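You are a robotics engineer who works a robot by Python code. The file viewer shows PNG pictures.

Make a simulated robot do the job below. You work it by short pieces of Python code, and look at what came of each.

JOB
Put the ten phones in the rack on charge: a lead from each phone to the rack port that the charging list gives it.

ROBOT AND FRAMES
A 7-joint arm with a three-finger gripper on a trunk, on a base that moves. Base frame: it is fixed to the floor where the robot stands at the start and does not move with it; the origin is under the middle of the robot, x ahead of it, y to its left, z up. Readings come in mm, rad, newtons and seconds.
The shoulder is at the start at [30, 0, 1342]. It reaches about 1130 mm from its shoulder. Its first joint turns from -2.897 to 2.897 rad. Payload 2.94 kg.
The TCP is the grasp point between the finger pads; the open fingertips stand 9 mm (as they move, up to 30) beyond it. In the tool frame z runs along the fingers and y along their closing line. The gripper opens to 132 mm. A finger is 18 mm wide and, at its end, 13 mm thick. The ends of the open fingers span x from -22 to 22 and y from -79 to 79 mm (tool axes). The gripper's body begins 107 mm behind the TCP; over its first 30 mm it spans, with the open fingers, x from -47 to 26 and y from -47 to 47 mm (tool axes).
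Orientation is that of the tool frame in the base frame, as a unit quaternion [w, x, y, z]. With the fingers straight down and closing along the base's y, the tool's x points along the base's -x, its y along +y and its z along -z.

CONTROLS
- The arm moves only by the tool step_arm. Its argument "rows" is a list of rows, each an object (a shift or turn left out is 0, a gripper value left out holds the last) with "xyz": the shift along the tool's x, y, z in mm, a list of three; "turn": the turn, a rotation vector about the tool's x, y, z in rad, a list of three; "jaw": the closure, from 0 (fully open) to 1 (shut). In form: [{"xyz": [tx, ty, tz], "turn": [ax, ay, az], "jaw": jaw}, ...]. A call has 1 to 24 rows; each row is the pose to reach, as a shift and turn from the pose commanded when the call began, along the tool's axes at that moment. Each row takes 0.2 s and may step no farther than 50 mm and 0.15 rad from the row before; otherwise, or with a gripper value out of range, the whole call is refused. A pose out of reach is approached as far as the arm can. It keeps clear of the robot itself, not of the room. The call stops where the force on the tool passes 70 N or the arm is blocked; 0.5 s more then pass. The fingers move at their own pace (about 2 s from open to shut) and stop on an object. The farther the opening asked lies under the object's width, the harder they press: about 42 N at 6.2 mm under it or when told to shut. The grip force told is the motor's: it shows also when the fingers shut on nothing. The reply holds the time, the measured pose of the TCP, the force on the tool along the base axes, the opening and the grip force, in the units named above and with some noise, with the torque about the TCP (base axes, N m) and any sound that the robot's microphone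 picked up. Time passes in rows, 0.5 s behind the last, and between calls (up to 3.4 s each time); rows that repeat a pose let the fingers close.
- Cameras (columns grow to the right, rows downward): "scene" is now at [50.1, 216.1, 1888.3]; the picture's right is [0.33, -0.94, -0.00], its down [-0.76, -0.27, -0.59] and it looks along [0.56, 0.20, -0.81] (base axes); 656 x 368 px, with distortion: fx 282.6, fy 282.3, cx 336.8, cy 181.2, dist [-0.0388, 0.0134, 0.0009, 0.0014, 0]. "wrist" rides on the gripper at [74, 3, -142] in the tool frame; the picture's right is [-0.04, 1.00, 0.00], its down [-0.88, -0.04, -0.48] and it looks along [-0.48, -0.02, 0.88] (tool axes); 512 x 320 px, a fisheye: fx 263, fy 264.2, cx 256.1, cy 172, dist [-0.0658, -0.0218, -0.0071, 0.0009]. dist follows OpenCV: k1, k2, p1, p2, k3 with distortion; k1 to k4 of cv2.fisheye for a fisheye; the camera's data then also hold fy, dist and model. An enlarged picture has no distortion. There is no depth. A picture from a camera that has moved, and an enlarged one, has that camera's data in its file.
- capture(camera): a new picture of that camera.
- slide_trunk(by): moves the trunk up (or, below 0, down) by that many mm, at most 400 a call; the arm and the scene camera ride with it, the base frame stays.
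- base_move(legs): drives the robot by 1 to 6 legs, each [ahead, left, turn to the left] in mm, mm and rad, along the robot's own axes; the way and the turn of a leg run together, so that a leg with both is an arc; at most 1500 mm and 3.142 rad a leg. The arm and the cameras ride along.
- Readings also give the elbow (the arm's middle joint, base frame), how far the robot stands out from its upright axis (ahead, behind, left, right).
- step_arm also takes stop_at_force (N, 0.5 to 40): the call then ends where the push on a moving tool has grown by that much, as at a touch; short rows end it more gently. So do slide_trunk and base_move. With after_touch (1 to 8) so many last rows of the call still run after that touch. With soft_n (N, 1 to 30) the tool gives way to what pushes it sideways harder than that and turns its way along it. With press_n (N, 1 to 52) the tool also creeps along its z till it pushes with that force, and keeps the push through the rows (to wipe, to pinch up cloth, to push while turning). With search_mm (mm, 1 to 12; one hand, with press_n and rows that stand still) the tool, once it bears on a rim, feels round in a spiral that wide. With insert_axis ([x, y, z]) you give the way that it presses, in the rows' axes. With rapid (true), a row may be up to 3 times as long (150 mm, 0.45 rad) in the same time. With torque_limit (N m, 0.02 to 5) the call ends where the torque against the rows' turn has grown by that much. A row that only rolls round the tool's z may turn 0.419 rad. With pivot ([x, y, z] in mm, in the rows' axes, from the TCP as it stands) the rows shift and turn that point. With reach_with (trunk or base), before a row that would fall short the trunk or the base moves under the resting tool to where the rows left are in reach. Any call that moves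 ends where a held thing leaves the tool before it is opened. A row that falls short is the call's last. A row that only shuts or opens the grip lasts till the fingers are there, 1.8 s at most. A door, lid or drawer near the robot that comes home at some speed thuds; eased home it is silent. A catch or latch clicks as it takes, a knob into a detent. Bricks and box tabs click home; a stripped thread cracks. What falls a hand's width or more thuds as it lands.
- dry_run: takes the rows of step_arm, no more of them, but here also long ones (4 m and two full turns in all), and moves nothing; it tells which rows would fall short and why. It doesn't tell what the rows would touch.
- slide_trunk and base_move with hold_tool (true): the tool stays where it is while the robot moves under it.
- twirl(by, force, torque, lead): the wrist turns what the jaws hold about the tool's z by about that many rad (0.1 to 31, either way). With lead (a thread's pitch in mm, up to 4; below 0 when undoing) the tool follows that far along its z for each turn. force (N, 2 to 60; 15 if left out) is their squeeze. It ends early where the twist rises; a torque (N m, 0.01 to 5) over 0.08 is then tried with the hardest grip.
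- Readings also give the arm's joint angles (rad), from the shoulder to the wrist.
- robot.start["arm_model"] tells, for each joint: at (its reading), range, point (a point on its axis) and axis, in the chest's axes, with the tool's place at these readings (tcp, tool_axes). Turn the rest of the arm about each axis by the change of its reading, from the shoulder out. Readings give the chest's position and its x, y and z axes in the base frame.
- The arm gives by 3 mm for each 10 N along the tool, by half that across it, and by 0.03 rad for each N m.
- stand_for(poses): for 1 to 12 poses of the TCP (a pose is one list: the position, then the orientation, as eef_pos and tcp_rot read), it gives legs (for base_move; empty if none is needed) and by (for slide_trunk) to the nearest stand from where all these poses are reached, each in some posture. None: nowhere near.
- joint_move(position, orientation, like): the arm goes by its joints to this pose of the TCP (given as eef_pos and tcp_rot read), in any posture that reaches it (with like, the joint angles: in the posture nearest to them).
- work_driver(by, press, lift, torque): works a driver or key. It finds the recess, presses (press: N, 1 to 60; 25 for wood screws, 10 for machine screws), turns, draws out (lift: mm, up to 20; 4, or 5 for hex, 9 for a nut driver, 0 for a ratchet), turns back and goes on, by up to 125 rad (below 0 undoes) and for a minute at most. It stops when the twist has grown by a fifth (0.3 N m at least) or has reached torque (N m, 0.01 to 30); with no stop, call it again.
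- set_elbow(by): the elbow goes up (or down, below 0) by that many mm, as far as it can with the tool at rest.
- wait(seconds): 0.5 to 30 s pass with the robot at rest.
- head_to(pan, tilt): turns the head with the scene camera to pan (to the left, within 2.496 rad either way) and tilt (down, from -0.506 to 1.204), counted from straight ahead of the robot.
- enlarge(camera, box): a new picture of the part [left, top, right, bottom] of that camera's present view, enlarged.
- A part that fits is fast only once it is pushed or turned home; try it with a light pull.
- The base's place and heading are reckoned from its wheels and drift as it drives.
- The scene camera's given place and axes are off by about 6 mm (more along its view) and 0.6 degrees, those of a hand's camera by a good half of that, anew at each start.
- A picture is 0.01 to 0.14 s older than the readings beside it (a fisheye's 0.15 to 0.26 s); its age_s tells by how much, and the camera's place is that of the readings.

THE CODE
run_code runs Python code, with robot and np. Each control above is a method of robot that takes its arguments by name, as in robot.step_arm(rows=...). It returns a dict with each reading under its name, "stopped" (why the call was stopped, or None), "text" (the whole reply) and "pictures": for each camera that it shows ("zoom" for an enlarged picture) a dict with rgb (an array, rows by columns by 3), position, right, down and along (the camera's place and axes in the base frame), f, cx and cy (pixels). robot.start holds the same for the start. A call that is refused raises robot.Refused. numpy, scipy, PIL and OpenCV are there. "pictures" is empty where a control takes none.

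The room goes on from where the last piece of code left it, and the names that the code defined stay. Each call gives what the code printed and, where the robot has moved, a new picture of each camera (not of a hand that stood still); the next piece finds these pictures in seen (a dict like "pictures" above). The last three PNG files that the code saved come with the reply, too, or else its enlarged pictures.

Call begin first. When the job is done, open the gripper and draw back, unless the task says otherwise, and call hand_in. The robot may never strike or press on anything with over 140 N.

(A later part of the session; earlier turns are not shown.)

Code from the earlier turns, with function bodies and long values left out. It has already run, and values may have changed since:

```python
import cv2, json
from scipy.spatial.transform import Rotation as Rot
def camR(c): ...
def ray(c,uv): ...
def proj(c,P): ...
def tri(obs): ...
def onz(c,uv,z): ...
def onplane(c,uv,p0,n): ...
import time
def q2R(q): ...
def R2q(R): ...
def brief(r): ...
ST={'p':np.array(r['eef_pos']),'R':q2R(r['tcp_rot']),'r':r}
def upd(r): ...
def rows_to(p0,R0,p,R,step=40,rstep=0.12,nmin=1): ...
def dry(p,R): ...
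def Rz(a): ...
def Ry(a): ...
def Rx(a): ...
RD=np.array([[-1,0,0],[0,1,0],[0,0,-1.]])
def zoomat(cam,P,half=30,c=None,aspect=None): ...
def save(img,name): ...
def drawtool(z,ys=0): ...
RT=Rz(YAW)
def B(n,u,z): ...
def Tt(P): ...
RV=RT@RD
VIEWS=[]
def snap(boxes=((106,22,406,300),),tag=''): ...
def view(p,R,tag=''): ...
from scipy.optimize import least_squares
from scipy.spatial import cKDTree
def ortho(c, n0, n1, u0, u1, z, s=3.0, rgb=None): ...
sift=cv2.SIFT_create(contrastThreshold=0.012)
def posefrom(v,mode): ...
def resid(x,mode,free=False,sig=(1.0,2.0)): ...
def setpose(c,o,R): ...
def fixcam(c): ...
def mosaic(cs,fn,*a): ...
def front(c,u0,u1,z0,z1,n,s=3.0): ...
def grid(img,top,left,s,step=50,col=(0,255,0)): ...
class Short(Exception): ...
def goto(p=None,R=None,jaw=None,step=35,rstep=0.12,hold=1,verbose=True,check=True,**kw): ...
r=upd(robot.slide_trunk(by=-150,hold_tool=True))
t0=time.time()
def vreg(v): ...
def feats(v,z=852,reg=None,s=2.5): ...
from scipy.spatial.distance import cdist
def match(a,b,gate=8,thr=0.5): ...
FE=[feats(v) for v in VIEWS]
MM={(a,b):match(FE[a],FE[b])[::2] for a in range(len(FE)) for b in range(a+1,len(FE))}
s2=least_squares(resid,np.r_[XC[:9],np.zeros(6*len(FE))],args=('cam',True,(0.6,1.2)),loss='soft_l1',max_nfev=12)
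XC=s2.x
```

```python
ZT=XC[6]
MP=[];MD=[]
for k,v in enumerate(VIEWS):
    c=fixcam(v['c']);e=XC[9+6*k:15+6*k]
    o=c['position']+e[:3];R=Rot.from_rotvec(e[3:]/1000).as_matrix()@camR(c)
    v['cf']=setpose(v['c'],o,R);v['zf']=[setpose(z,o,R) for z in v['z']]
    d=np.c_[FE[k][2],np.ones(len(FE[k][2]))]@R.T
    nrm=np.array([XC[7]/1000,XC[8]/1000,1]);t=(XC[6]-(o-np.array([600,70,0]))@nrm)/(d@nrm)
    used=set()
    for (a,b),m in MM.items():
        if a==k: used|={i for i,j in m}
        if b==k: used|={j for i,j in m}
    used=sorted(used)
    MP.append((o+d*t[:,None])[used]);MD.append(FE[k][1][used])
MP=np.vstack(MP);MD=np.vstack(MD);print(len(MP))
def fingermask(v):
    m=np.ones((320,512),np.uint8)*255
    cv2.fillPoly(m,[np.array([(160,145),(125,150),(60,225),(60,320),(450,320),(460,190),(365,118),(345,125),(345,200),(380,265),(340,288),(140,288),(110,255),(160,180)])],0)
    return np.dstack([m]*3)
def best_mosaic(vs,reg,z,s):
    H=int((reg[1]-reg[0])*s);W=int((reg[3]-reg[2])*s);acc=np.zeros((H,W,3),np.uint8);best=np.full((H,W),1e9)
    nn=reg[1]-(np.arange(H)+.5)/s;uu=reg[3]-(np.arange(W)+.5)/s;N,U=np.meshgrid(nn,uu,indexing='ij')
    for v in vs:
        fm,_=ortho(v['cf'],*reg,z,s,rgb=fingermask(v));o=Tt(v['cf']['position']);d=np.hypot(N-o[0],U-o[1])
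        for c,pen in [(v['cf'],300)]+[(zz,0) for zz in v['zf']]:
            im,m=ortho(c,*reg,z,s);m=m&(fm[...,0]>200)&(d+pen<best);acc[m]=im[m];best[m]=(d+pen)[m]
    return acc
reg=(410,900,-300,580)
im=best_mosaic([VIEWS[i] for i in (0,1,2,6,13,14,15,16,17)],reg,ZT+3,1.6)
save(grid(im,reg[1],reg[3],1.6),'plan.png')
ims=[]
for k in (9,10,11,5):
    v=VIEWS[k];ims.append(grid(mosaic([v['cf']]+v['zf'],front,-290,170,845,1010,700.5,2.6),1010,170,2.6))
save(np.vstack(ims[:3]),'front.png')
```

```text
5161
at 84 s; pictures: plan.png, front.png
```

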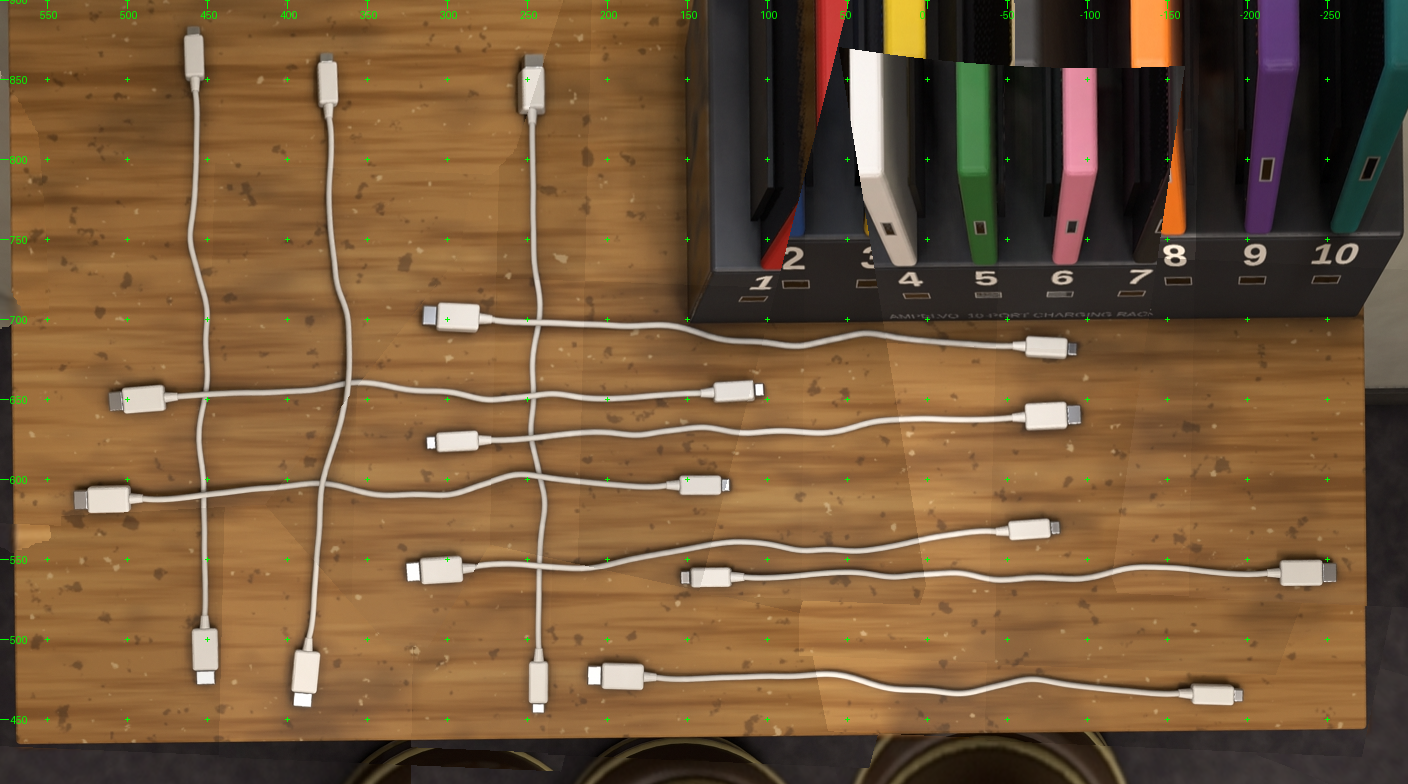

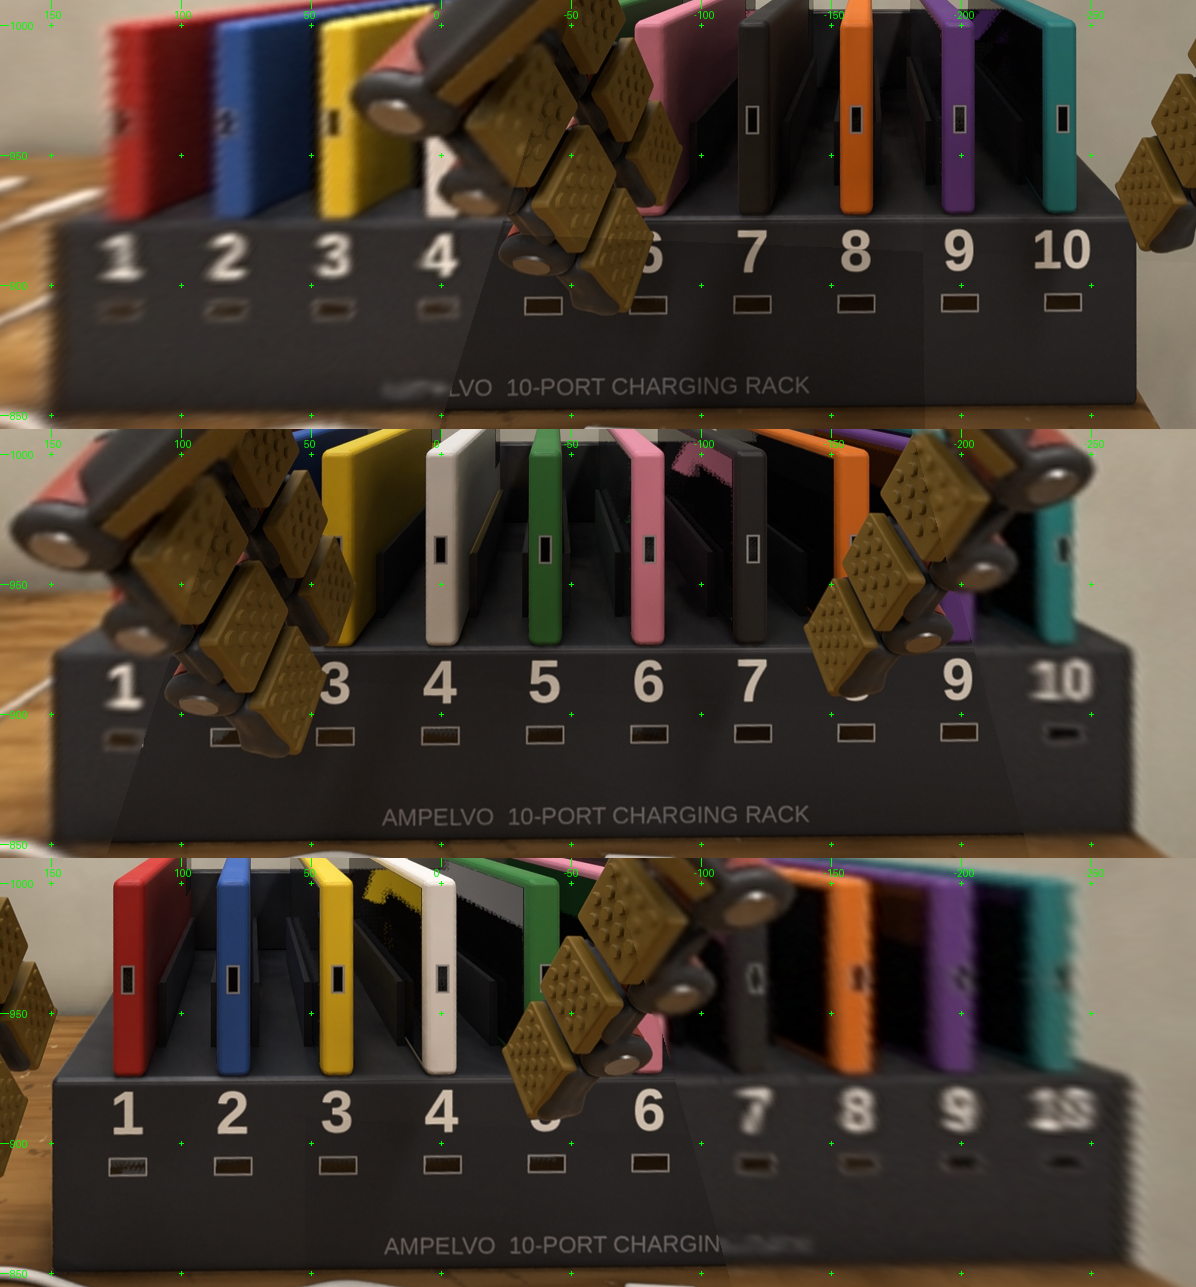

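```python
def port_template(w,h,s,t=0.7):
    W=int((w+3)*s)|1;H=int((h+3)*s)|1
    x=(np.arange(W)-W//2)/s;y=(np.arange(H)-H//2)/s;X,Y=np.meshgrid(x,y)
    d=np.maximum(np.abs(X)-w/2,np.abs(Y)-h/2)
    return np.exp(-(d/0.35)**2).astype(np.float32),d
def find_port(zc,P,kind,s=10,rng=4):
    # P in T frame; returns point on plane n=P[0] and a score
    w,h=(13.8,6.2) if kind=='A' else (4.3,10.0)
    hw=w/2+1.5+rng;hh=h/2+1.5+rng
    o,m=front(zc,P[1]-hw,P[1]+hw,P[2]-hh,P[2]+hh,P[0],s)
    if not m.all(): return None,0,o
    g=o.astype(np.float32).mean(2);T,d=port_template(w,h,s)
    if kind=='A':
        res=cv2.matchTemplate(g,T,cv2.TM_CCOEFF_NORMED)
    else:
        Tm=((d>-0.35)*1.0).astype(np.float32);Tm=cv2.GaussianBlur(Tm,(0,0),2);mk=(d<0.25).astype(np.float32)
        res=cv2.matchTemplate(g,Tm,cv2.TM_CCOEFF_NORMED,mask=mk);res=np.nan_to_num(res,posinf=0,neginf=0)
    _,mx,_,loc=cv2.minMaxLoc(res)
    cx=loc[0]+T.shape[1]//2;cy=loc[1]+T.shape[0]//2
    o=o.copy();cv2.rectangle(o,(int(cx-w/2*s),int(cy-h/2*s)),(int(cx+w/2*s),int(cy+h/2*s)),(0,255,0),1)
    return np.array([P[0],P[1]+hw-(cx+.5)/s,P[2]+hh-(cy+.5)/s]),mx,o
PORT={}
for kind,z in (('A',892),('C',963)):
    for i in range(1,11):
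        P=np.array([700.5-(160-40*i+60)*0.011,160.5-40*i,z]);obs=[]
        for k,v in enumerate(VIEWS[:14]):
            bb=None
            for zc in v['zf']:
                Q,sc,o=find_port(zc,P,kind)
                if Q is not None and sc>0.72 and (bb is None or sc>bb[0]): bb=(sc,zc,Q)
            if bb: obs.append((bb[1],proj(bb[1],RT@bb[2])[0]))
        while len(obs)>=2:
            X,e=tri(obs)
            if max(e)<0.4 or len(obs)==2: break
            obs.pop(int(np.argmax(e)))
        if len(obs)>=2: PORT[kind,i]=X;print(kind,i,Tt(X),e)
```

```text
A 1 [697.748 120.104 893.129] [0.05, 0.01, 0.06, 0.04]
A 2 [698.243  80.172 893.052] [0.04, 0.03, 0.02, 0.05, 0.04]
A 3 [698.652  40.214 892.994] [0.06, 0.06, 0.04, 0.09, 0.04, 0.02, 0.02, 0.05, 0.01]
A 4 [699.022   0.243 893.003] [0.06, 0.04, 0.04, 0.01, 0.05, 0.07, 0.02, 0.03]
A 5 [699.557 -39.71  892.995] [0.09, 0.05, 0.04, 0.03, 0.06, 0.04, 0.09, 0.08, 0.07, 0.08, 0.13]
A 6 [699.942 -79.705 893.035] [0.04, 0.04, 0.05, 0.06, 0.02, 0.06, 0.09, 0.04, 0.09]
A 7 [ 700.327 -119.585  893.039] [0.06, 0.01, 0.02, 0.04, 0.04, 0.03, 0.06, 0.14, 0.1]
A 8 [ 700.704 -159.531  893.038] [0.08, 0.03, 0.02, 0.05, 0.05, 0.06, 0.15, 0.05]
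A 9 [ 701.1   -199.473  893.049] [0.14, 0.06, 0.04, 0.04, 0.21, 0.06]
A 10 [ 701.629 -239.439  892.852] [0.07, 0.03, 0.1]
C 1 [697.886 120.137 963.944] [0.05, 0.08, 0.11, 0.13, 0.04]
C 2 [698.283  80.174 963.97 ] [0.06, 0.05, 0.05, 0.1, 0.11, 0.04]
C 3 [698.615  40.226 964.023] [0.15, 0.02, 0.12, 0.02, 0.01, 0.01, 0.05]
C 4 [699.088   0.244 963.977] [0.12, 0.04, 0.08, 0.08, 0.05, 0.07, 0.16, 0.06, 0.04]
C 5 [699.599 -39.717 963.961] [0.15, 0.02, 0.07, 0.05, 0.04, 0.06, 0.05, 0.12, 0.07]
C 6 [700.001 -79.677 963.92 ] [0.06, 0.01, 0.05, 0.02, 0.05, 0.01, 0.07, 0.16, 0.02]
C 7 [ 700.337 -119.58   963.957] [0.05, 0.05, 0.06, 0.01, 0.06, 0.07, 0.21, 0.12, 0.11]
C 8 [ 700.65  -159.487  964.027] [0.01, 0.05, 0.09, 0.01, 0.11, 0.1, 0.19]
C 9 [ 701.065 -199.434  964.023] [0.06, 0.04, 0.04, 0.13, 0.07, 0.23]
C 10 [ 701.322 -239.254  964.058] [0.11, 0.1, 0.2]
at 84 s; pictures: none, as the robot has not moved
```

```python
YAW=13.6;RT=Rz(YAW);RV=RT@RD
PT=np.array([Tt(PORT[k,i]) for k in 'AC' for i in range(1,11)]);print(PT.T)
NP_=PT[:,0].mean();ff=np.polyfit(np.r_[1:11,1:11],PT[:,1],1);print(NP_,ff)
def port(kind,i): return np.array([NP_,np.polyval(ff,i),893.0 if kind=='A' else 964.0])
ims=[]
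for k in (0,6,10,1,8,7):
    v=VIEWS[k]
    im=mosaic([v['cf']]+v['zf'],ortho,620,700,-110,-45,ZT+7,6.0)
    ims.append(grid(im,700,-45,6.0,10));print(Tt(v['cf']['position']))
save(np.vstack([np.hstack(ims[:3]),np.hstack(ims[3:])]),'plugs.png')
```

```text
[[ 698.967  699.044  699.035  698.986  699.103  699.069  699.036  698.995  698.973  699.083  699.106  699.084  698.998  699.052  699.145  699.128  699.047
   698.942  698.938  698.778]
 [ 112.791   72.856   32.896   -7.077  -47.034  -87.031 -126.912 -166.86  -206.804 -246.773  112.822   72.857   32.908   -7.076  -47.041  -87.003 -126.907
  -166.816 -206.765 -246.585]
 [ 893.129  893.052  892.994  893.003  892.995  893.035  893.039  893.038  893.049  892.852  963.944  963.97   964.023  963.977  963.961  963.92   963.957
   964.027  964.023  964.058]]
699.0253893539891 [-39.946 152.723]
[ 506.9    -63.7   1142.732]
[ 565.32   -61.651 1217.547]
[ 495.686  -50.978 1034.907]
[ 546.922   59.624 1140.118]
[ 530.274  -35.689 1128.443]
[ 525.118  -92.754 1131.579]
at 84 s; pictures: plugs.png
```

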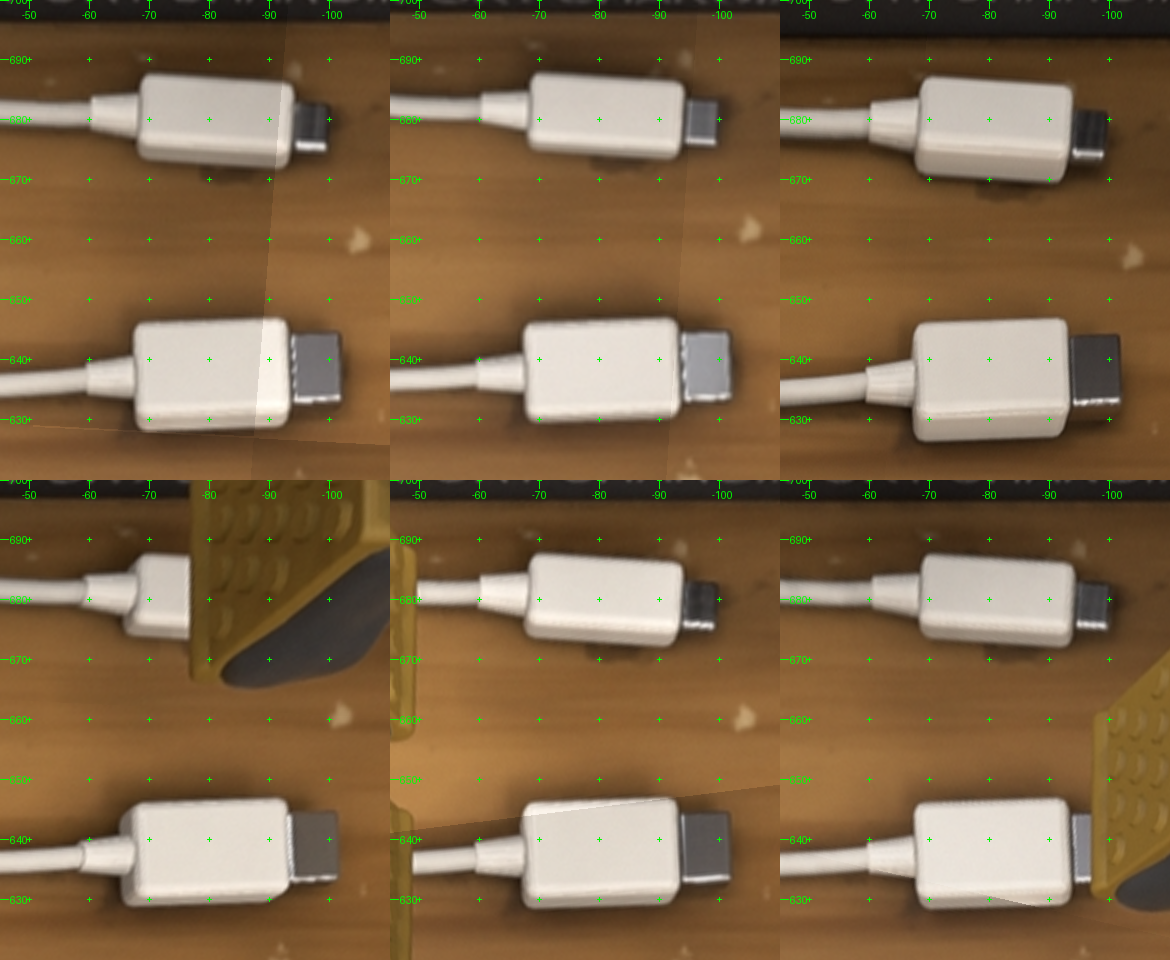

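```python
from scipy.spatial import ConvexHull
from scipy.ndimage import map_coordinates,gaussian_filter
_s=np.array([[np.cos(a)*np.cos(b),np.sin(a)*np.cos(b),np.sin(b)] for a in np.linspace(0,np.pi/2,5) for b in np.linspace(0,np.pi/2,5)])
SG=np.array([[i,j,k] for i in(-1,1) for j in(-1,1) for k in(-1,1)])
SGN=np.repeat(SG,len(_s),0);SPH=np.vstack([_s*g for g in SG])
DIM={'A':[25.6,16.0,6.8,1.3],'C':[25.6,12.0,6.5,1.3]}
NOSE={'A':(8.5,11.5,3.4),'C':(5.7,7.7,2.5)}
def hous(d):
    L,W,H,r=d
    return SGN*(np.array([L,W,H])/2-r)+SPH*r-np.array([L/2,0,0])
def boxpts(x0,x1,w,h): return np.array([[x,y,z] for x in(x0,x1) for y in(-w/2,w/2) for z in(-h/2,h/2)])
def whiteness(rgb): return gaussian_filter(rgb.astype(np.float32)[...,2],0.7)
def edge_obs(c,W,o,R,d,rng,sp=0.8):
    X=hous(d);uv=proj(c,o+X@R.T);h=ConvexHull(uv).vertices;out=[]
    ppm=c['f']/np.dot(o-c['position'],c['along']);cen=uv.mean(0)
    for a,b in zip(h,np.roll(h,-1)):
        l=np.linalg.norm(uv[b]-uv[a])/ppm
        if l<2: continue
        t=(uv[b]-uv[a]);t/=np.linalg.norm(t);nr=np.array([t[1],-t[0]])
        if np.dot(nr,uv[a]-cen)<0:nr=-nr
        for f in (np.arange(int(l/sp))+.5)/int(l/sp):
            x=X[a]*(1-f)+X[b]*f
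            if x[0]<-d[0]+1.6 and abs(x[1])<3.6: continue
            q=proj(c,o+R@x)[0];ss=np.arange(-rng*ppm-3,rng*ppm+3.01,0.5)
            pp=q+ss[:,None]*nr
            if pp.min()<1 or pp[:,0].max()>W.shape[1]-2 or pp[:,1].max()>W.shape[0]-2: continue
            pr=np.mean([map_coordinates(W,(pp+e*t).T[::-1],order=1) for e in(-1,0,1)],0)
            g=(pr[:-4]-pr[4:]);i=int(np.argmax(g))
            if g[i]<14 or i==0 or i==len(g)-1 or pr[max(0,i-3):i+2].max()<85: continue
            i2=i+0.5*(g[i-1]-g[i+1])/(g[i-1]-2*g[i]+g[i+1]-1e-6)
            out.append((a,b,f,q+nr*(ss[0]+(i2+2)*0.5),nr,ppm))
    return out
def edge_res(c,obs,o,R,d):
    if not obs: return np.zeros(0)
    X=hous(d);a,b,f,q,nr,ppm=[np.array(z) for z in zip(*obs)]
    x=X[a]*(1-f[:,None])+X[b]*f[:,None]
    return ((proj(c,o+x@R.T)-q)*nr).sum(1)/ppm
def inview(c,P,m=40):
    X=(np.array(P)-c['position'])@camR(c)
    uv=proj(c,P)[0];H,W=c['rgb'].shape[:2];return X[2]>0 and m<uv[0]<W-m and m<uv[1]<H-m
def fitdims(kind,n,u,yaw,ks):
    cs=[]
    for k in ks:
        cand=[z for z in VIEWS[k]['zf'] if inview(z,B(n,u,ZT+3)-RT@Rz(yaw)@[13,0,0],55)]
        if cand: cs.append((cand[0],whiteness(cand[0]['rgb'])))
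    x=np.r_[n,u,ZT+3.3,yaw,DIM[kind]]
    for rng in (2.5,1.5,1,.7):
        ob=[edge_obs(c,W,B(*x[:3]),RT@Rz(x[3]),x[4:],rng) for c,W in cs]
        f=lambda x:np.concatenate([edge_res(c,o,B(*x[:3]),RT@Rz(x[3]),x[4:]) for (c,W),o in zip(cs,ob)]+[[(x[7]-1.3)*0.5,(x[2]-x[6]/2-ZT)*1.0]])
        s=least_squares(f,x,loss='cauchy',f_scale=0.15);x=s.x
    print(kind,len(cs),x,'bottom',x[2]-x[6]/2-ZT,'med',np.median(np.abs(s.fun)))
    return x
fitdims('A',639,-93.5,-88.5,range(13));fitdims('C',680,-93.5,-93,range(13));fitdims('C',568,-83.5,-86,range(13))
fitdims('A',538.5,-252.5,-90,range(13));fitdims('C',540,142,89.5,range(18));fitdims('A',478,198,89,range(18));
```

```text
A 11 [639.161 -92.993 855.314 -88.094  25.366  15.727   7.201   1.282] bottom 0.6291913342599855 med 0.04294615846457139
C 12 [680.801 -93.7   854.832 -93.872  25.247  11.529   5.971   0.924] bottom 0.7621714911961135 med 0.038048701038263404
C 7 [569.074 -81.935 855.405 -86.705  25.289  11.762   5.275   1.314] bottom 1.6830930389816103 med 0.031060898450685152
A 4 [ 539.575 -250.874  858.551  -90.113   25.422   15.776    1.911    1.313] bottom 6.510482258499678 med 0.07494919477464031
C 4 [540.298 141.903 855.116  89.461 -75.45   11.528   8.027   1.469] bottom 0.017557249517039963 med 0.17277635245660347
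A 1 [ 465.762  210.649 1006.016  126.208   39.077   58.598  309.862    1.3  ] bottom -8.161578080034815e-10 med 4.859136494839156e-07
at 84 s; pictures: none, as the robot has not moved
```

```python
DIM={'A':[25.4,15.7,7.2,1.25],'C':[25.3,11.6,6.1,1.1]};HC={'A':4.2,'C':3.7}
MPT=MP@RT
CT_o=np.mean([v['R'].T@(v['cf']['position']-v['p']) for v in VIEWS],0)
CT_R=Rot.from_matrix([v['R'].T@camR(v['cf']) for v in VIEWS]).mean().as_matrix()
print(CT_o,CT_R)
def tool_from_cam(c):
    R=camR(c)@CT_R.T;return np.array(c['position'])-R@CT_o,R
def zoomw(box): return robot.enlarge(camera='wrist',box=[int(round(b)) for b in box])['pictures']['zoom']
def feats2(zc,s=2.5,maxr=260):
    H,W=zc['rgb'].shape[:2];o=Tt(zc['position'])
    pts=[]
    for uv in [(a*W,b*H) for a in(0,.25,.5,.75,1) for b in(0,.25,.5,.75,1)]:
        oo,d=ray(zc,uv)
        if d[2]<-0.15: pts.append(Tt(onz(zc,uv,ZT)))
    if len(pts)<3: return []
    pts=np.array(pts)
    reg=(max(440,pts[:,0].min(),o[0]-maxr),min(900,pts[:,0].max(),o[0]+maxr),max(-280,pts[:,1].min(),o[1]-maxr),min(560,pts[:,1].max(),o[1]+maxr))
    if reg[1]-reg[0]<20 or reg[3]-reg[2]<20: return []
    im,m=ortho(zc,*reg,ZT,s);g=cv2.cvtColor(im,cv2.COLOR_RGB2GRAY)
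    m2=cv2.erode(m.astype(np.uint8),np.ones((13,13),np.uint8))
    kp=[k for k in sift.detect(g,m2) if 3<k.size<14]
    if not kp: return []
    seen_=set();k2=[]
    for k in kp:
        k.angle=0;key=(round(k.pt[0],1),round(k.pt[1],1))
        if key not in seen_: seen_.add(key);k2.append(k)
    kp,d=sift.compute(g,k2)
    P=np.array([[reg[1]-(k.pt[1]+.5)/s,reg[3]-(k.pt[0]+.5)/s,ZT] for k in kp])
    out=[]
    for p,dd,idx in zip(P,d,MTREE.query_ball_point(P[:,:2],3.5)):
        if not idx: continue
        e=np.linalg.norm(MD[idx]-dd,axis=1);j=int(np.argmin(e))
        if e[j]<210:
            X=camR(zc).T@(RT@p-zc['position']);Q=MP[idx[j]]
            near=MTREE.query_ball_point(MPT[idx[j],:2],0.4)
            out.append((X/np.linalg.norm(X),MP[near].mean(0)))
    return out
MTREE=cKDTree(MPT[:,:2])
def solve_pose(c0,ms,sig=(0.8,1.2),extra=None):
    o0=np.array(c0['position']);R0=camR(c0)
    D=np.array([m[0] for m in ms]).reshape(-1,3);Q=np.array([m[1] for m in ms]).reshape(-1,3)
    def pose(x): return o0+x[:3],Rot.from_rotvec(x[3:]/1000).as_matrix()@R0
    def err(x):
        o,R=pose(x);X=(Q-o)@R;X/=np.linalg.norm(X,axis=1)[:,None];return (X-D)*1000
    x=np.zeros(6);w=np.ones(len(D))
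    for sc in (6,3,1.5,1,1,1):
        e=np.linalg.norm(err(x),axis=1);w=1/(1+(e/sc)**2)
        x=least_squares(lambda x:np.r_[(err(x)*w[:,None]).ravel()/1.0,x[:3]/sig[0],x[3:]/sig[1]],x).x
    e=np.linalg.norm(err(x),axis=1)
    return pose(x),int((e<1.5).sum()),x
LOCBOX=[(170,20,340,190),(20,30,200,210),(310,20,490,200)]
def look(boxes=LOCBOX,extra=(),verbose=True):
    rr=robot.capture(camera='wrist');c=fixcam(rr['pictures']['wrist'])
    zs=[setpose(zoomw(b),c['position'],camR(c)) for b in boxes]
    ms=sum([feats2(z) for z in zs],[])
    (o,R),ninl,x=solve_pose(c,ms)
    c=setpose(c,o,R);p,Rt=tool_from_cam(c)
    L=dict(c=c,z=[setpose(z,o,R) for z in zs],p=p,R=Rt,n=ninl,x=x)
    if verbose: print('loc',ninl,'/',len(ms),'corr',x.round(1),'tcp',Tt(p).round(2),'reading-vis',Tt(ST['p']-p).round(1))
    ST['L']=L;return L
def zoomP(L,P,half_mm=28):
    c=L['c'];uv=proj(c,P)[0];h=max(22,half_mm*263/np.linalg.norm(P-c['position']))
    z=zoomw([max(0,uv[0]-h),max(0,uv[1]-h),min(512,uv[0]+h),min(320,uv[1]+h)])
    return setpose(z,c['position'],camR(c))
def jawfor(w): return 1-(w-0.0)/132.0
goto(B(600,-60,1000),RV,jaw=0.5)
goto(B(620,-180,905),RV,jaw=jawfor(16))
t0=time.time();L=look();print(time.time()-t0);print(ST['r']['text'])
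```

```text
[  72.348    2.663 -143.592] [[-0.042 -0.877 -0.478]
 [ 0.999 -0.039 -0.017]
 [-0.004 -0.479  0.878]]
goto err [ 1.8  1.  -0.3] rot [-0.  -0.1 -0.4] F [ 0.3 -0.6  0. ] w 66.5 gf 0.1 stop None
goto err [-0.  -3.4  0.3] rot [0.  0.2 0.3] F [ 0.3 -1.1 -0.7] w 16.0 gf 0.1 stop None
loc 313 / 361 corr [-0.8  0.9  1.   3.2 -0.6  1.3] tcp [ 618.39 -183.29  906.31] reading-vis [ 1.6 -0.1 -1. ]
6.490913152694702
time: 87.7
eef_pos: [645.7, -32.5, 905.3]
tcp_rot: [-0.002, -0.121, 0.993, 0.0]
contact_force: [0.5, -1.0, -0.7]
wrist_torque: [0.01, 0.03, -0.01]
gripper_width: 16.0
gripper_force: 0.1
joint angles: [0.056, 0.637, 0.014, 1.751, 0.0, 0.737, -0.298]
elbow: [333.9, -17.8, 1455.8]
joints allow a turn about the tool's z of: [3.316, -2.618]
trunk travel left (down, up): [-187.0, 353.0]
robot x, y, heading: [-1.2, -0.1, 0.003]
stands out: [700.0, 270.0, 272.0, 270.0]
chest position: [5.5, 0.4, 1122.0]
chest axes: [[1.0, -0.0001, -0.0056], [0.0001, 1.0, -0.0008], [0.0056, 0.0008, 1.0]]
head pan, tilt: [-0.002, 0.998]
at 88 s; pictures: scene, wrist, 213_zoom.png, 214_zoom.png, 215_zoom.png
```

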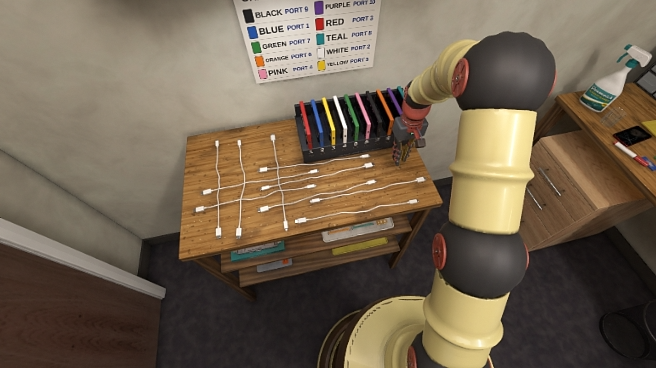

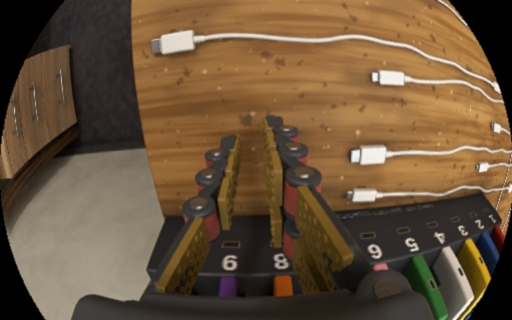

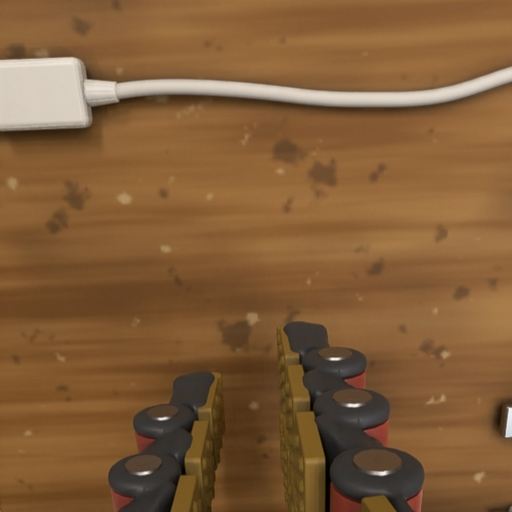

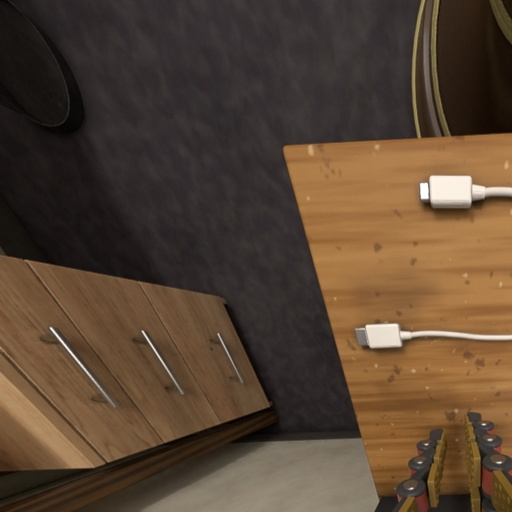

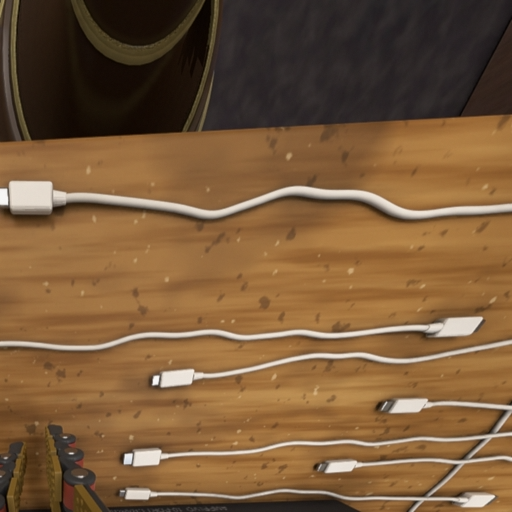

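```python
LOCBOX=[(185,10,325,150),(85,30,205,150),(305,30,425,150)]
def rel(dT=(0,0,0),w=None,n=1,hold=0,jaw=None,pivot=None,**kw):
    # shift in the table frame, turn as a rotation vector (deg) in the table frame
    R=ST['R'];d=R.T@(RT@np.array(dT,float));t=np.zeros(3) if w is None else R.T@(RT@np.radians(w))
    n=max(n,int(np.ceil(np.linalg.norm(d)/45)),int(np.ceil(np.linalg.norm(t)/0.13)))
    rows=[{'xyz':(d*(i+1)/n).tolist(),'turn':(t*(i+1)/n).tolist()} for i in range(n)]
    rows+=[dict(rows[-1]) for _ in range(hold)]
    if jaw is not None: rows[0]['jaw']=float(jaw)
    if pivot is not None: kw['pivot']=[float(a) for a in pivot]
    return upd(robot.step_arm(rows=rows,**kw))
def force(t=0.5):
    r=upd(robot.wait(seconds=t));return Tt(r['mean force'])
def tiny(): save(np.zeros((8,8,3),np.uint8),'none.png')
for w in (16,11,26):
    rel(jaw=jawfor(w),hold=1)
    F0=force()
    r=rel((0,0,-(ST['p'][2]-875)),n=max(3,int((ST['p'][2]-875)/2)),stop_at_force=3);print(r['stopped'])
    F=force();L=look();print(w,r['gripper_width'],'F',F-F0,'z',ST['p'][2],L['p'][2]-ZT,'T',Tt(ST['r']['wrist_torque']))
    if w==16: z16=zoomw((200,100,312,212));z16=setpose(z16,L['c']['position'],camR(L['c']));L16=L
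    rel((0,0,6),n=2)
save(z16['rgb'],'tips.png')
```

```text
stopped in row 15: the force on the tool changed by as much as was asked; the commanded pose now lies on the row's line, as far along as the tool got
loc 345 / 397 corr [ 0.4 -0.3 -0.5 -0.4 -1.3 -0.2] tcp [ 619.27 -180.97  878.69] reading-vis [-0.5 -0.   0.8]
16 16.0 F [-0.156 -0.559  0.43 ] z 879.5 27.60511806256966 T [ 0.022  0.005 -0.01 ]
stopped in row 4: the force on the tool changed by as much as was asked; the commanded pose now lies on the row's line, as far along as the tool got
loc 351 / 403 corr [ 0.3  0.1  2.   0.3 -0.3  0.2] tcp [ 618.93 -180.51  878.18] reading-vis [-0.8  0.3  0.6]
11 10.8 F [ 0.34  -0.381 -0.06 ] z 878.8 27.094833196508375 T [-0.01   0.002 -0.04 ]
stopped in row 4: the force on the tool changed by as much as was asked; the commanded pose now lies on the row's line, as far along as the tool got
loc 358 / 408 corr [ 0.8 -0.5  0.7 -0.4 -1.2 -0.7] tcp [ 619.53 -180.25  879.29] reading-vis [-0.  -1.1  0.3]
26 25.9 F [-0.197  0.037  1.23 ] z 879.6 28.210199006538346 T [-0.003  0.032  0.   ]
at 102 s; pictures: scene, wrist, tips.png
```

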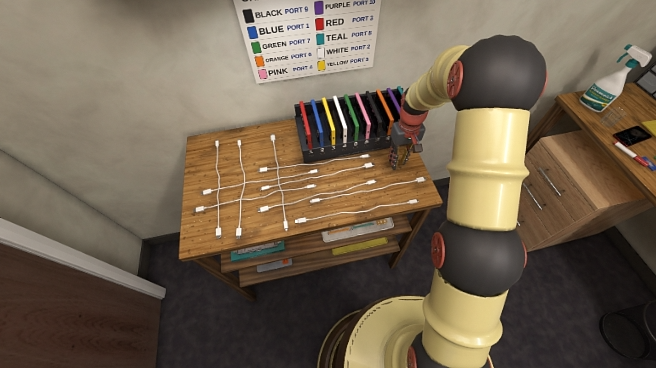

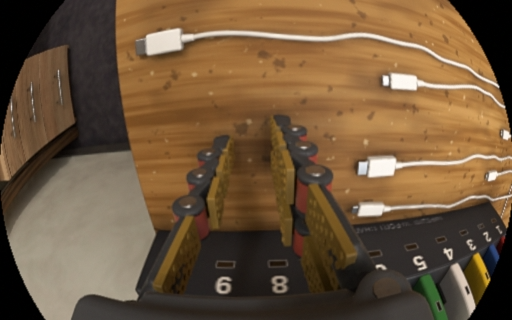

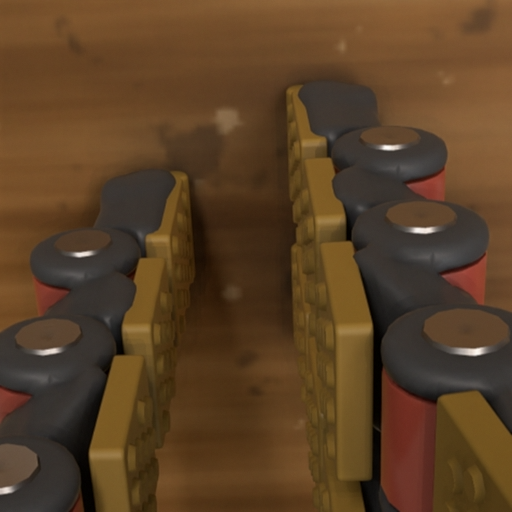

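```python
def totool(L,P): return L['R'].T@(np.array(P)-L['p'])
for uv in [(188,173),(287,87),(192,283),(293,335),(292,248)]:
    print(uv,totool(L16,onz(z16,uv,ZT+0.5)))
def ontoolx(L,c,uv,x): return totool(L,onplane(c,uv,L['p']+L['R'][:,0]*x,L['R'][:,0]))
for uv,x in [((32,258),9.5),((447,155),22),((488,235),22),((168,235),9),((305,140),21.5),((166,258),9),((305,160),21.5),((143,358),9),((322,243),21.5)]:
    print(uv,ontoolx(L16,z16,uv,x))
im=cv2.resize(z16['rgb'],None,fx=2,fy=2,interpolation=cv2.INTER_CUBIC)
def poly(im,c,P,col,k=1,closed=True):
    uv=(proj(c,P)+.5)*k-.5;cv2.polylines(im,[np.round(uv*16).astype(np.int32)],closed,col,1,cv2.LINE_AA,4)
for x0,x1,y in((-9,9,-8),(3.5,21.5,8),(-21.5,-3.5,8)):
    poly(im,z16,[L16['p']+L16['R']@np.array(a) for a in[(x0,y,27),(x1,y,27),(x1,y,8),(x0,y,8)]],(0,255,0),2)
save(im,'tips.png')
```

```text
(188, 173) [  8.164 -10.161  27.124]
(287, 87) [21.346  5.874 27.154]
(192, 283) [-11.162 -10.857  27.08 ]
(293, 335) [-21.741   5.643  27.055]
(292, 248) [-5.523  5.911 27.092]
(32, 258) [  9.5   -29.186  -5.725]
(447, 155) [22.   25.04 -7.07]
(488, 235) [ 22.     25.671 -31.906]
(168, 235) [  9.    -11.603   1.195]
(305, 140) [21.5    7.589  2.207]
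(166, 258) [  9.    -11.387  -6.321]
(305, 160) [21.5    7.275 -5.411]
(143, 358) [  9.    -12.237 -32.683]
(322, 243) [ 21.5     8.039 -31.157]
at 102 s; pictures: tips.png
```

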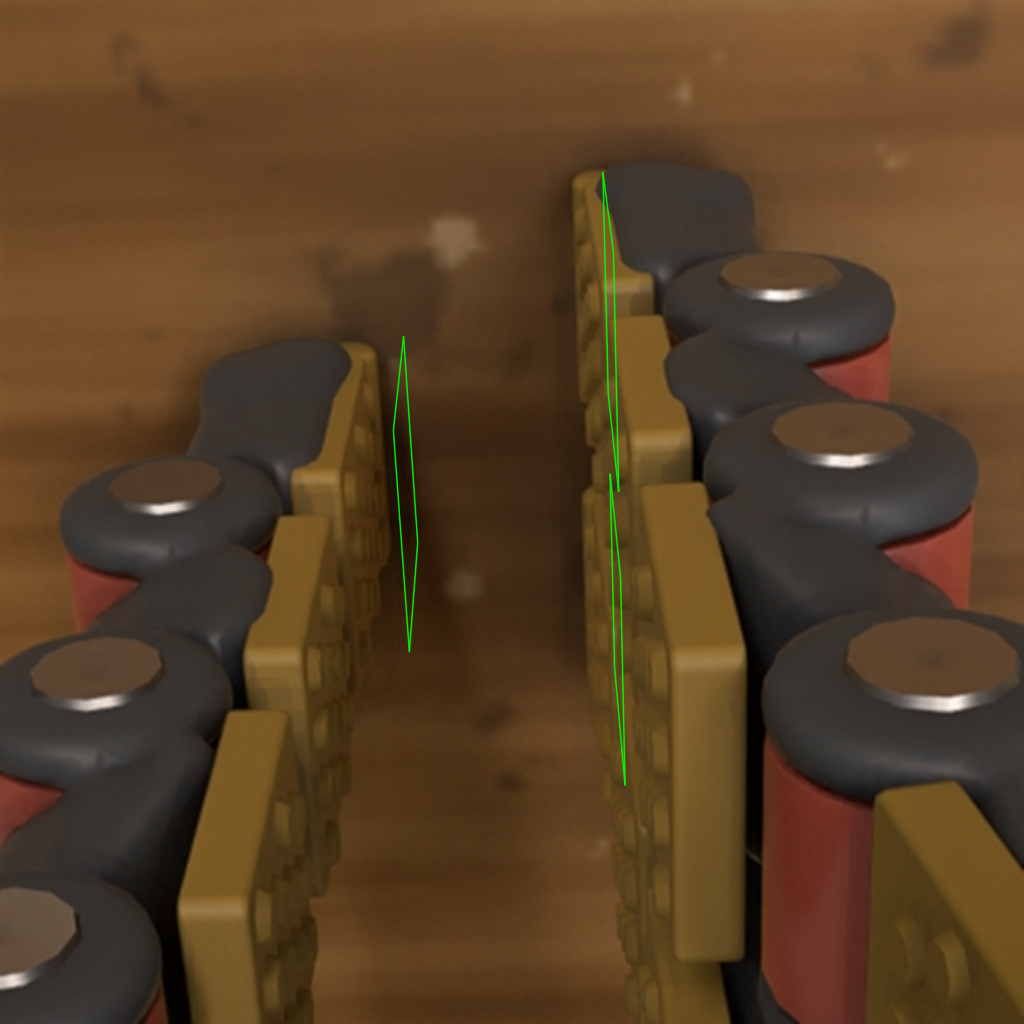

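```python
CT_o=CT_o-np.array([-0.4,-2.15,0])
def tipz(w): return np.interp(w,[6,11,16,26,40,60],[26.3,27.0,27.55,28.3,29,29.5])
def fit_plug(cs,kind,o0,R0,st=(3,3,0.05),sr=(0.1,0.1,6),rngs=(3,2,1.2,0.7,0.6)):
    d=DIM[kind];cw=[(c,whiteness(c['rgb'])) for c in cs];x=np.zeros(6);mid=np.array([-d[0]/2,0,0])
    def pose(x):
        R=R0@Rot.from_rotvec(np.radians(x[3:])).as_matrix();return o0+R0@(mid+x[:3])-R@mid,R
    for rng in rngs:
        ob=[edge_obs(c,W,*pose(x),d,rng) for c,W in cw]
        e=lambda x:np.concatenate([edge_res(c,o,*pose(x),d) for (c,W),o in zip(cw,ob)])
        for _ in range(3):
            w=1/np.sqrt(1+(e(x)/(0.25*rng))**2)
            x=least_squares(lambda x:np.r_[e(x)*w/0.35,x[:3]/np.array(st),x[3:]/np.array(sr)],x).x
    r=e(x);o,R=pose(x)
    return o,R,dict(n=len(r),good=int((np.abs(r)<0.25).sum()),x=x.round(2))
def draw_plug(c,kind,o,R,k=1,im=None):
    if im is None: im=cv2.resize(c['rgb'],None,fx=k,fy=k,interpolation=cv2.INTER_CUBIC) if k!=1 else c['rgb'].copy()
    P=o+hous(DIM[kind])@R.T;h=ConvexHull(proj(c,P)).vertices;poly(im,c,P[h],(255,0,0),k)
    l,w,hh=NOSE[kind];P=o+boxpts(0,l,w,hh)@R.T;h=ConvexHull(proj(c,P)).vertices;poly(im,c,P[h],(0,255,255),k)
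    return im
def flat(kind,n,u,yaw): return B(n,u,ZT+HC[kind]),RT@Rz(yaw)
def desc(o,R):
    e=Rot.from_matrix(RT.T@R).as_euler('ZYX',degrees=True);return 'pos %s yaw %.1f pitch %.1f roll %.1f'%(Tt(o).round(2),*e)
def vis_move(L,p,R,**kw):
    # move so that the tool as seen (L) gets to p,R
    w=Tt(np.degrees(Rot.from_matrix(R@L['R'].T).as_rotvec()));return rel(Tt(p-L['p']),w,**kw)
def grasp_pose(o,R,xf,h,w):
    # xf: housing front ahead of the tool's middle; h: fingertips over the table
    yaw=np.degrees(np.arctan2(R[1,0],R[0,0]));Rg=Rz(yaw)@RD
    p=o+Rg[:,0]*xf;p[2]=ZT+h+tipz(w);return p,Rg
o,R=flat('A',639.16,-93.0,-88.1)
goto(B(600,-150,940),RV,jaw=jawfor(28))
p,Rg=grasp_pose(o,R,25,50,28);goto(p+RT@[-25,0,0],Rg)
p,Rg=grasp_pose(o,R,25,14,28);goto(p,Rg)
L=look();z=zoomP(L,o-R[:,0]*10)
o,R,info=fit_plug([z],'A',o,R);print(desc(o,R),info)
save(draw_plug(z,'A',o,R),'fit.png')
```

```text
goto err [ 3.6 -1.1 -0.3] rot [ 0.4  0.2 -0.2] F [-0.   0.3  0.5] w 27.5 gf 0.0 stop None
goto err [-3.9  2.1  0.9] rot [-0.3  0.  -0.1] F [-0.3  1.1  0. ] w 27.5 gf 0.1 stop None
goto err [ 0.3 -0.1 -1.7] rot [0. 0. 0.] F [-0.2  1.2 -0.1] w 27.5 gf 0.1 stop None
loc 254 / 329 corr [ 0.7 -1.2  0.5 -0.   0.2  0.6] tcp [637.32 -69.95 892.35] reading-vis [ 1.3  1.9 -0.6]
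pos [639.38 -93.94 855.29] yaw -88.3 pitch 0.0 roll -0.0 {'n': 54, 'good': 48, 'x': array([ 0.95,  0.23,  0.  , -0.  ,  0.  , -0.17])}
at 107 s; pictures: scene, wrist, fit.png
```

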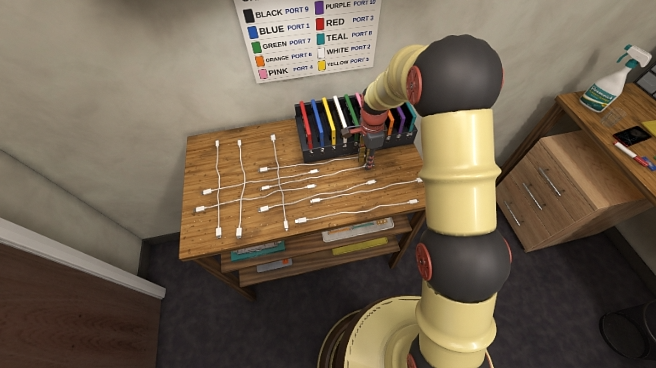

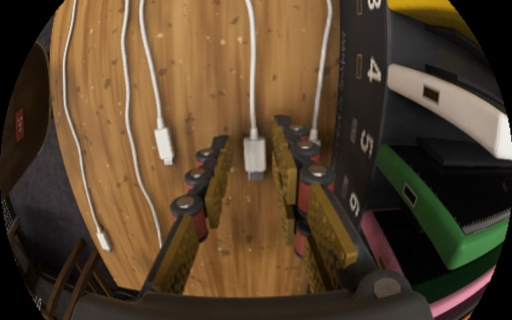

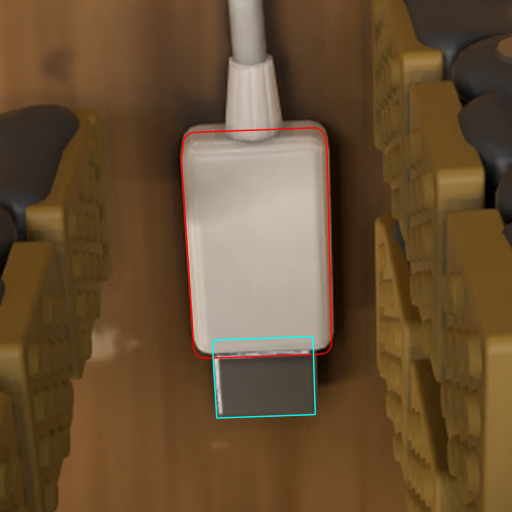

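```python
def edge_obs(c,W,o,R,d,rng,sp=0.45):
    X=hous(d);uv=proj(c,o+X@R.T);h=ConvexHull(uv).vertices;out=[]
    ppm=c['f']/np.dot(o-c['position'],c['along']);cen=uv.mean(0);h2=np.roll(h,-1)
    ls=np.linalg.norm(uv[h2]-uv[h],axis=1)/ppm;cum=np.r_[0,np.cumsum(ls)]
    kind='A' if d[1]>14 else 'C';l,w,hh=NOSE[kind]
    excl=[proj(c,o+boxpts(0,l,w+0.8,hh+0.8)@R.T),proj(c,o+boxpts(-d[0]-8,-d[0],6.6,6)@R.T)]
    excl=[cv2.convexHull(e.astype(np.float32)) for e in excl]
    dw=max(2,int(round(0.22*ppm*2)))
    for s in np.arange(0,cum[-1],sp):
        i=min(np.searchsorted(cum,s,'right')-1,len(h)-1);a,b=h[i],h2[i];f=(s-cum[i])/max(ls[i],1e-9)
        t=(uv[b]-uv[a]);t/=np.linalg.norm(t)+1e-12;nr=np.array([t[1],-t[0]])
        if np.dot(nr,uv[a]-cen)<0:nr=-nr
        q=uv[a]*(1-f)+uv[b]*f
        if any(cv2.pointPolygonTest(e,(float(q[0]),float(q[1])),False)>=0 for e in excl): continue
        ss=np.arange(-rng*ppm-dw*0.5-1,rng*ppm+dw*0.5+1.01,0.5);pp=q+ss[:,None]*nr
        if pp.min()<1 or pp[:,0].max()>W.shape[1]-2 or pp[:,1].max()>W.shape[0]-2: continue
        pr=np.mean([map_coordinates(W,(pp+e*t).T[::-1],order=1) for e in(-1,0,1)],0)
        g=(pr[:-2*dw]-pr[2*dw:]);i=int(np.argmax(g))
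        if g[i]<14 or i==0 or i==len(g)-1 or pr[max(0,i-dw*2):i+2].max()<70: continue
        i2=i+0.5*(g[i-1]-g[i+1])/(g[i-1]-2*g[i]+g[i+1]-1e-6)
        out.append((a,b,f,q+nr*(ss[0]+(i2+dw)*0.5),nr,ppm))
    return out
o,R,info=fit_plug([z],'A',o,R);print(desc(o,R),info)
im1=draw_plug(z,'A',o,R)
p,Rg=grasp_pose(o,R,25,9,28);vis_move(L,p,Rg,n=2,hold=1)
L=look();print('off',totool(L,p));z=zoomP(L,o-R[:,0]*10)
o,R,info=fit_plug([z],'A',o,R);print(desc(o,R),info)
save(np.hstack([im1,draw_plug(z,'A',o,R)]),'fit.png')
```

```text
pos [639.48 -93.13 855.29] yaw -88.2 pitch 0.0 roll -0.0 {'n': 139, 'good': 139, 'x': array([-0.82,  0.11,  0.01, -0.  ,  0.  ,  0.06])}
loc 251 / 313 corr [ 1.5 -0.9  1.3 -1.3  0.6 -0.5] tcp [639.66 -69.34 888.41] reading-vis [-0.4  2.2 -0.6]
off [ 1.238 -0.921 -0.067]
pos [639.52 -93.16 855.3 ] yaw -88.2 pitch -0.0 roll -0.0 {'n': 139, 'good': 139, 'x': array([ 0.03,  0.04,  0.01, -0.  , -0.  ,  0.01])}
at 108 s; pictures: scene, wrist, fit.png
```

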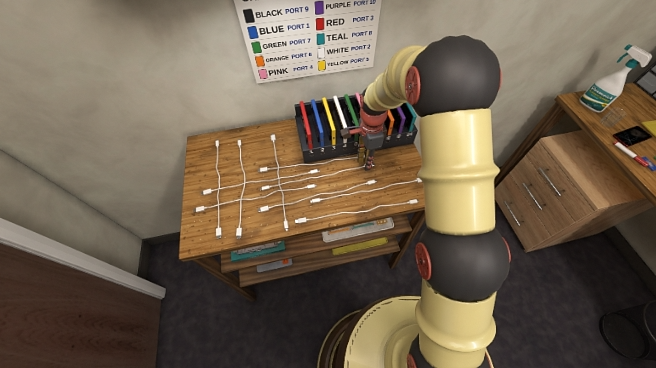

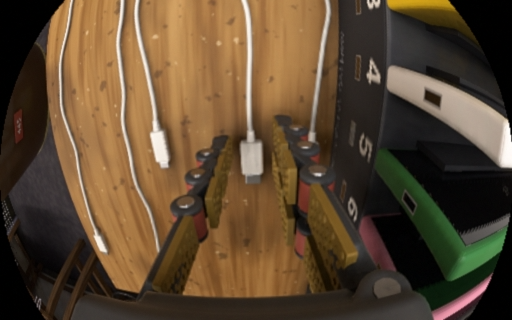

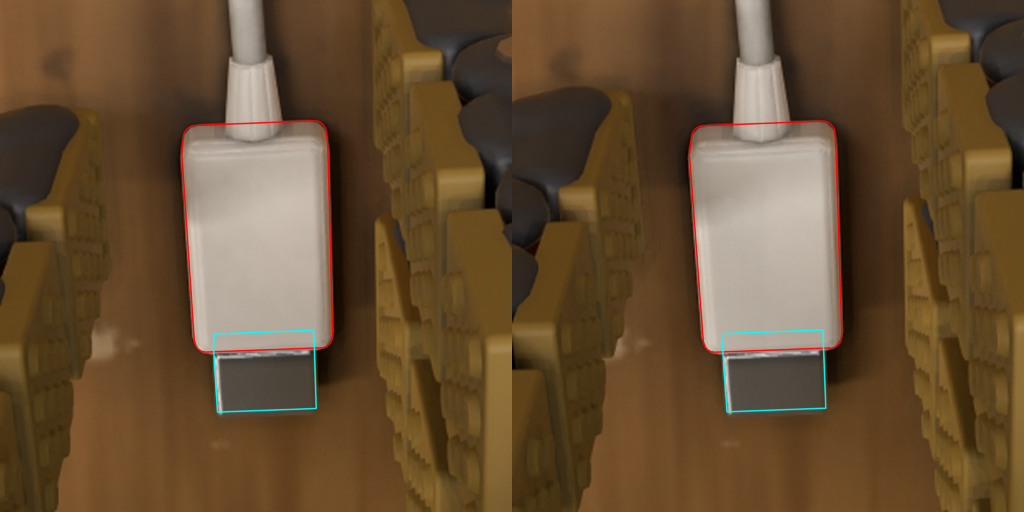

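```python
p,Rg=grasp_pose(o,R,25,3,28);vis_move(L,p,Rg,n=3,hold=1)
L=look();print('off',totool(L,p))
d=Tt(p-L['p']);r=rel((d[0],d[1],0),n=1)
r=rel((0,0,-6),n=6,stop_at_force=3);print(r['stopped'])
r=rel(jaw=jawfor(12.5),hold=3);brief(r)
L=look();z=zoomP(L,o-R[:,0]*10)
o,R,info=fit_plug([z],'A',o,R);print(desc(o,R),info,'in tool',totool(L,o),np.degrees(Rot.from_matrix(RD.T@L['R'].T@R).as_rotvec()))
im1=draw_plug(z,'A',o,R)
G=(totool(L,o),L['R'].T@R)
r=rel((0,0,30),n=4,hold=1);brief(r)
L=look();o=L['p']+L['R']@G[0];R=L['R']@G[1];z=zoomP(L,o-R[:,0]*10)
o2,R2,info=fit_plug([z],'A',o,R,st=(2,1,0.3),sr=(0.5,3,4));print(desc(o2,R2),info)
save(np.hstack([im1,draw_plug(z,'A',o,R)]),'fit.png')
```

```text
loc 240 / 304 corr [ 1.1 -1.3  0.5 -0.8  0.   1.9] tcp [638.95 -69.56 883.73] reading-vis [ 0.3  3.2 -1.5]
off [ 1.4   -0.172  1.245]
stopped in row 5: the force on the tool changed by as much as was asked; the commanded pose now lies on the row's line, as far along as the tool got
t 112.5 p [635.5  88.  878.6] q [ 0.     0.605  0.796 -0.001] F [0.4, -0.4, 0.7] T [-0.01, 0.0, 0.0] w 16.3 gf 17.7 stop None
loc 235 / 291 corr [ 2.3 -0.7  0.3 -1.   0.7 -0.4] tcp [638.35 -66.96 879.09] reading-vis [ 0.   3.1 -0.5]
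pos [638.99 -93.42 855.29] yaw -87.1 pitch 0.0 roll -0.0 {'n': 92, 'good': 73, 'x': array([ 0.25, -0.79, -0.  ,  0.  ,  0.  ,  1.11])} in tool [-26.48   -0.189  23.781] [ 0.116 -0.033  1.031]
t 114.0 p [636.1  88.2 908.6] q [ 0.     0.605  0.796 -0.001] F [0.0, -1.5, 0.0] T [-0.02, -0.02, 0.0] w 16.3 gf 17.4 stop None
loc 250 / 314 corr [ 1.  -0.9 -0.3 -0.5 -0.1  2.2] tcp [638.52 -66.38 908.38] reading-vis [0.5 2.5 0.2]
pos [638.96 -92.85 884.65] yaw -88.6 pitch -1.0 roll 0.0 {'n': 123, 'good': 81, 'x': array([ 0.01,  0.18, -0.16,  0.08, -1.01, -1.52])}
at 114 s; pictures: scene, wrist, fit.png
```

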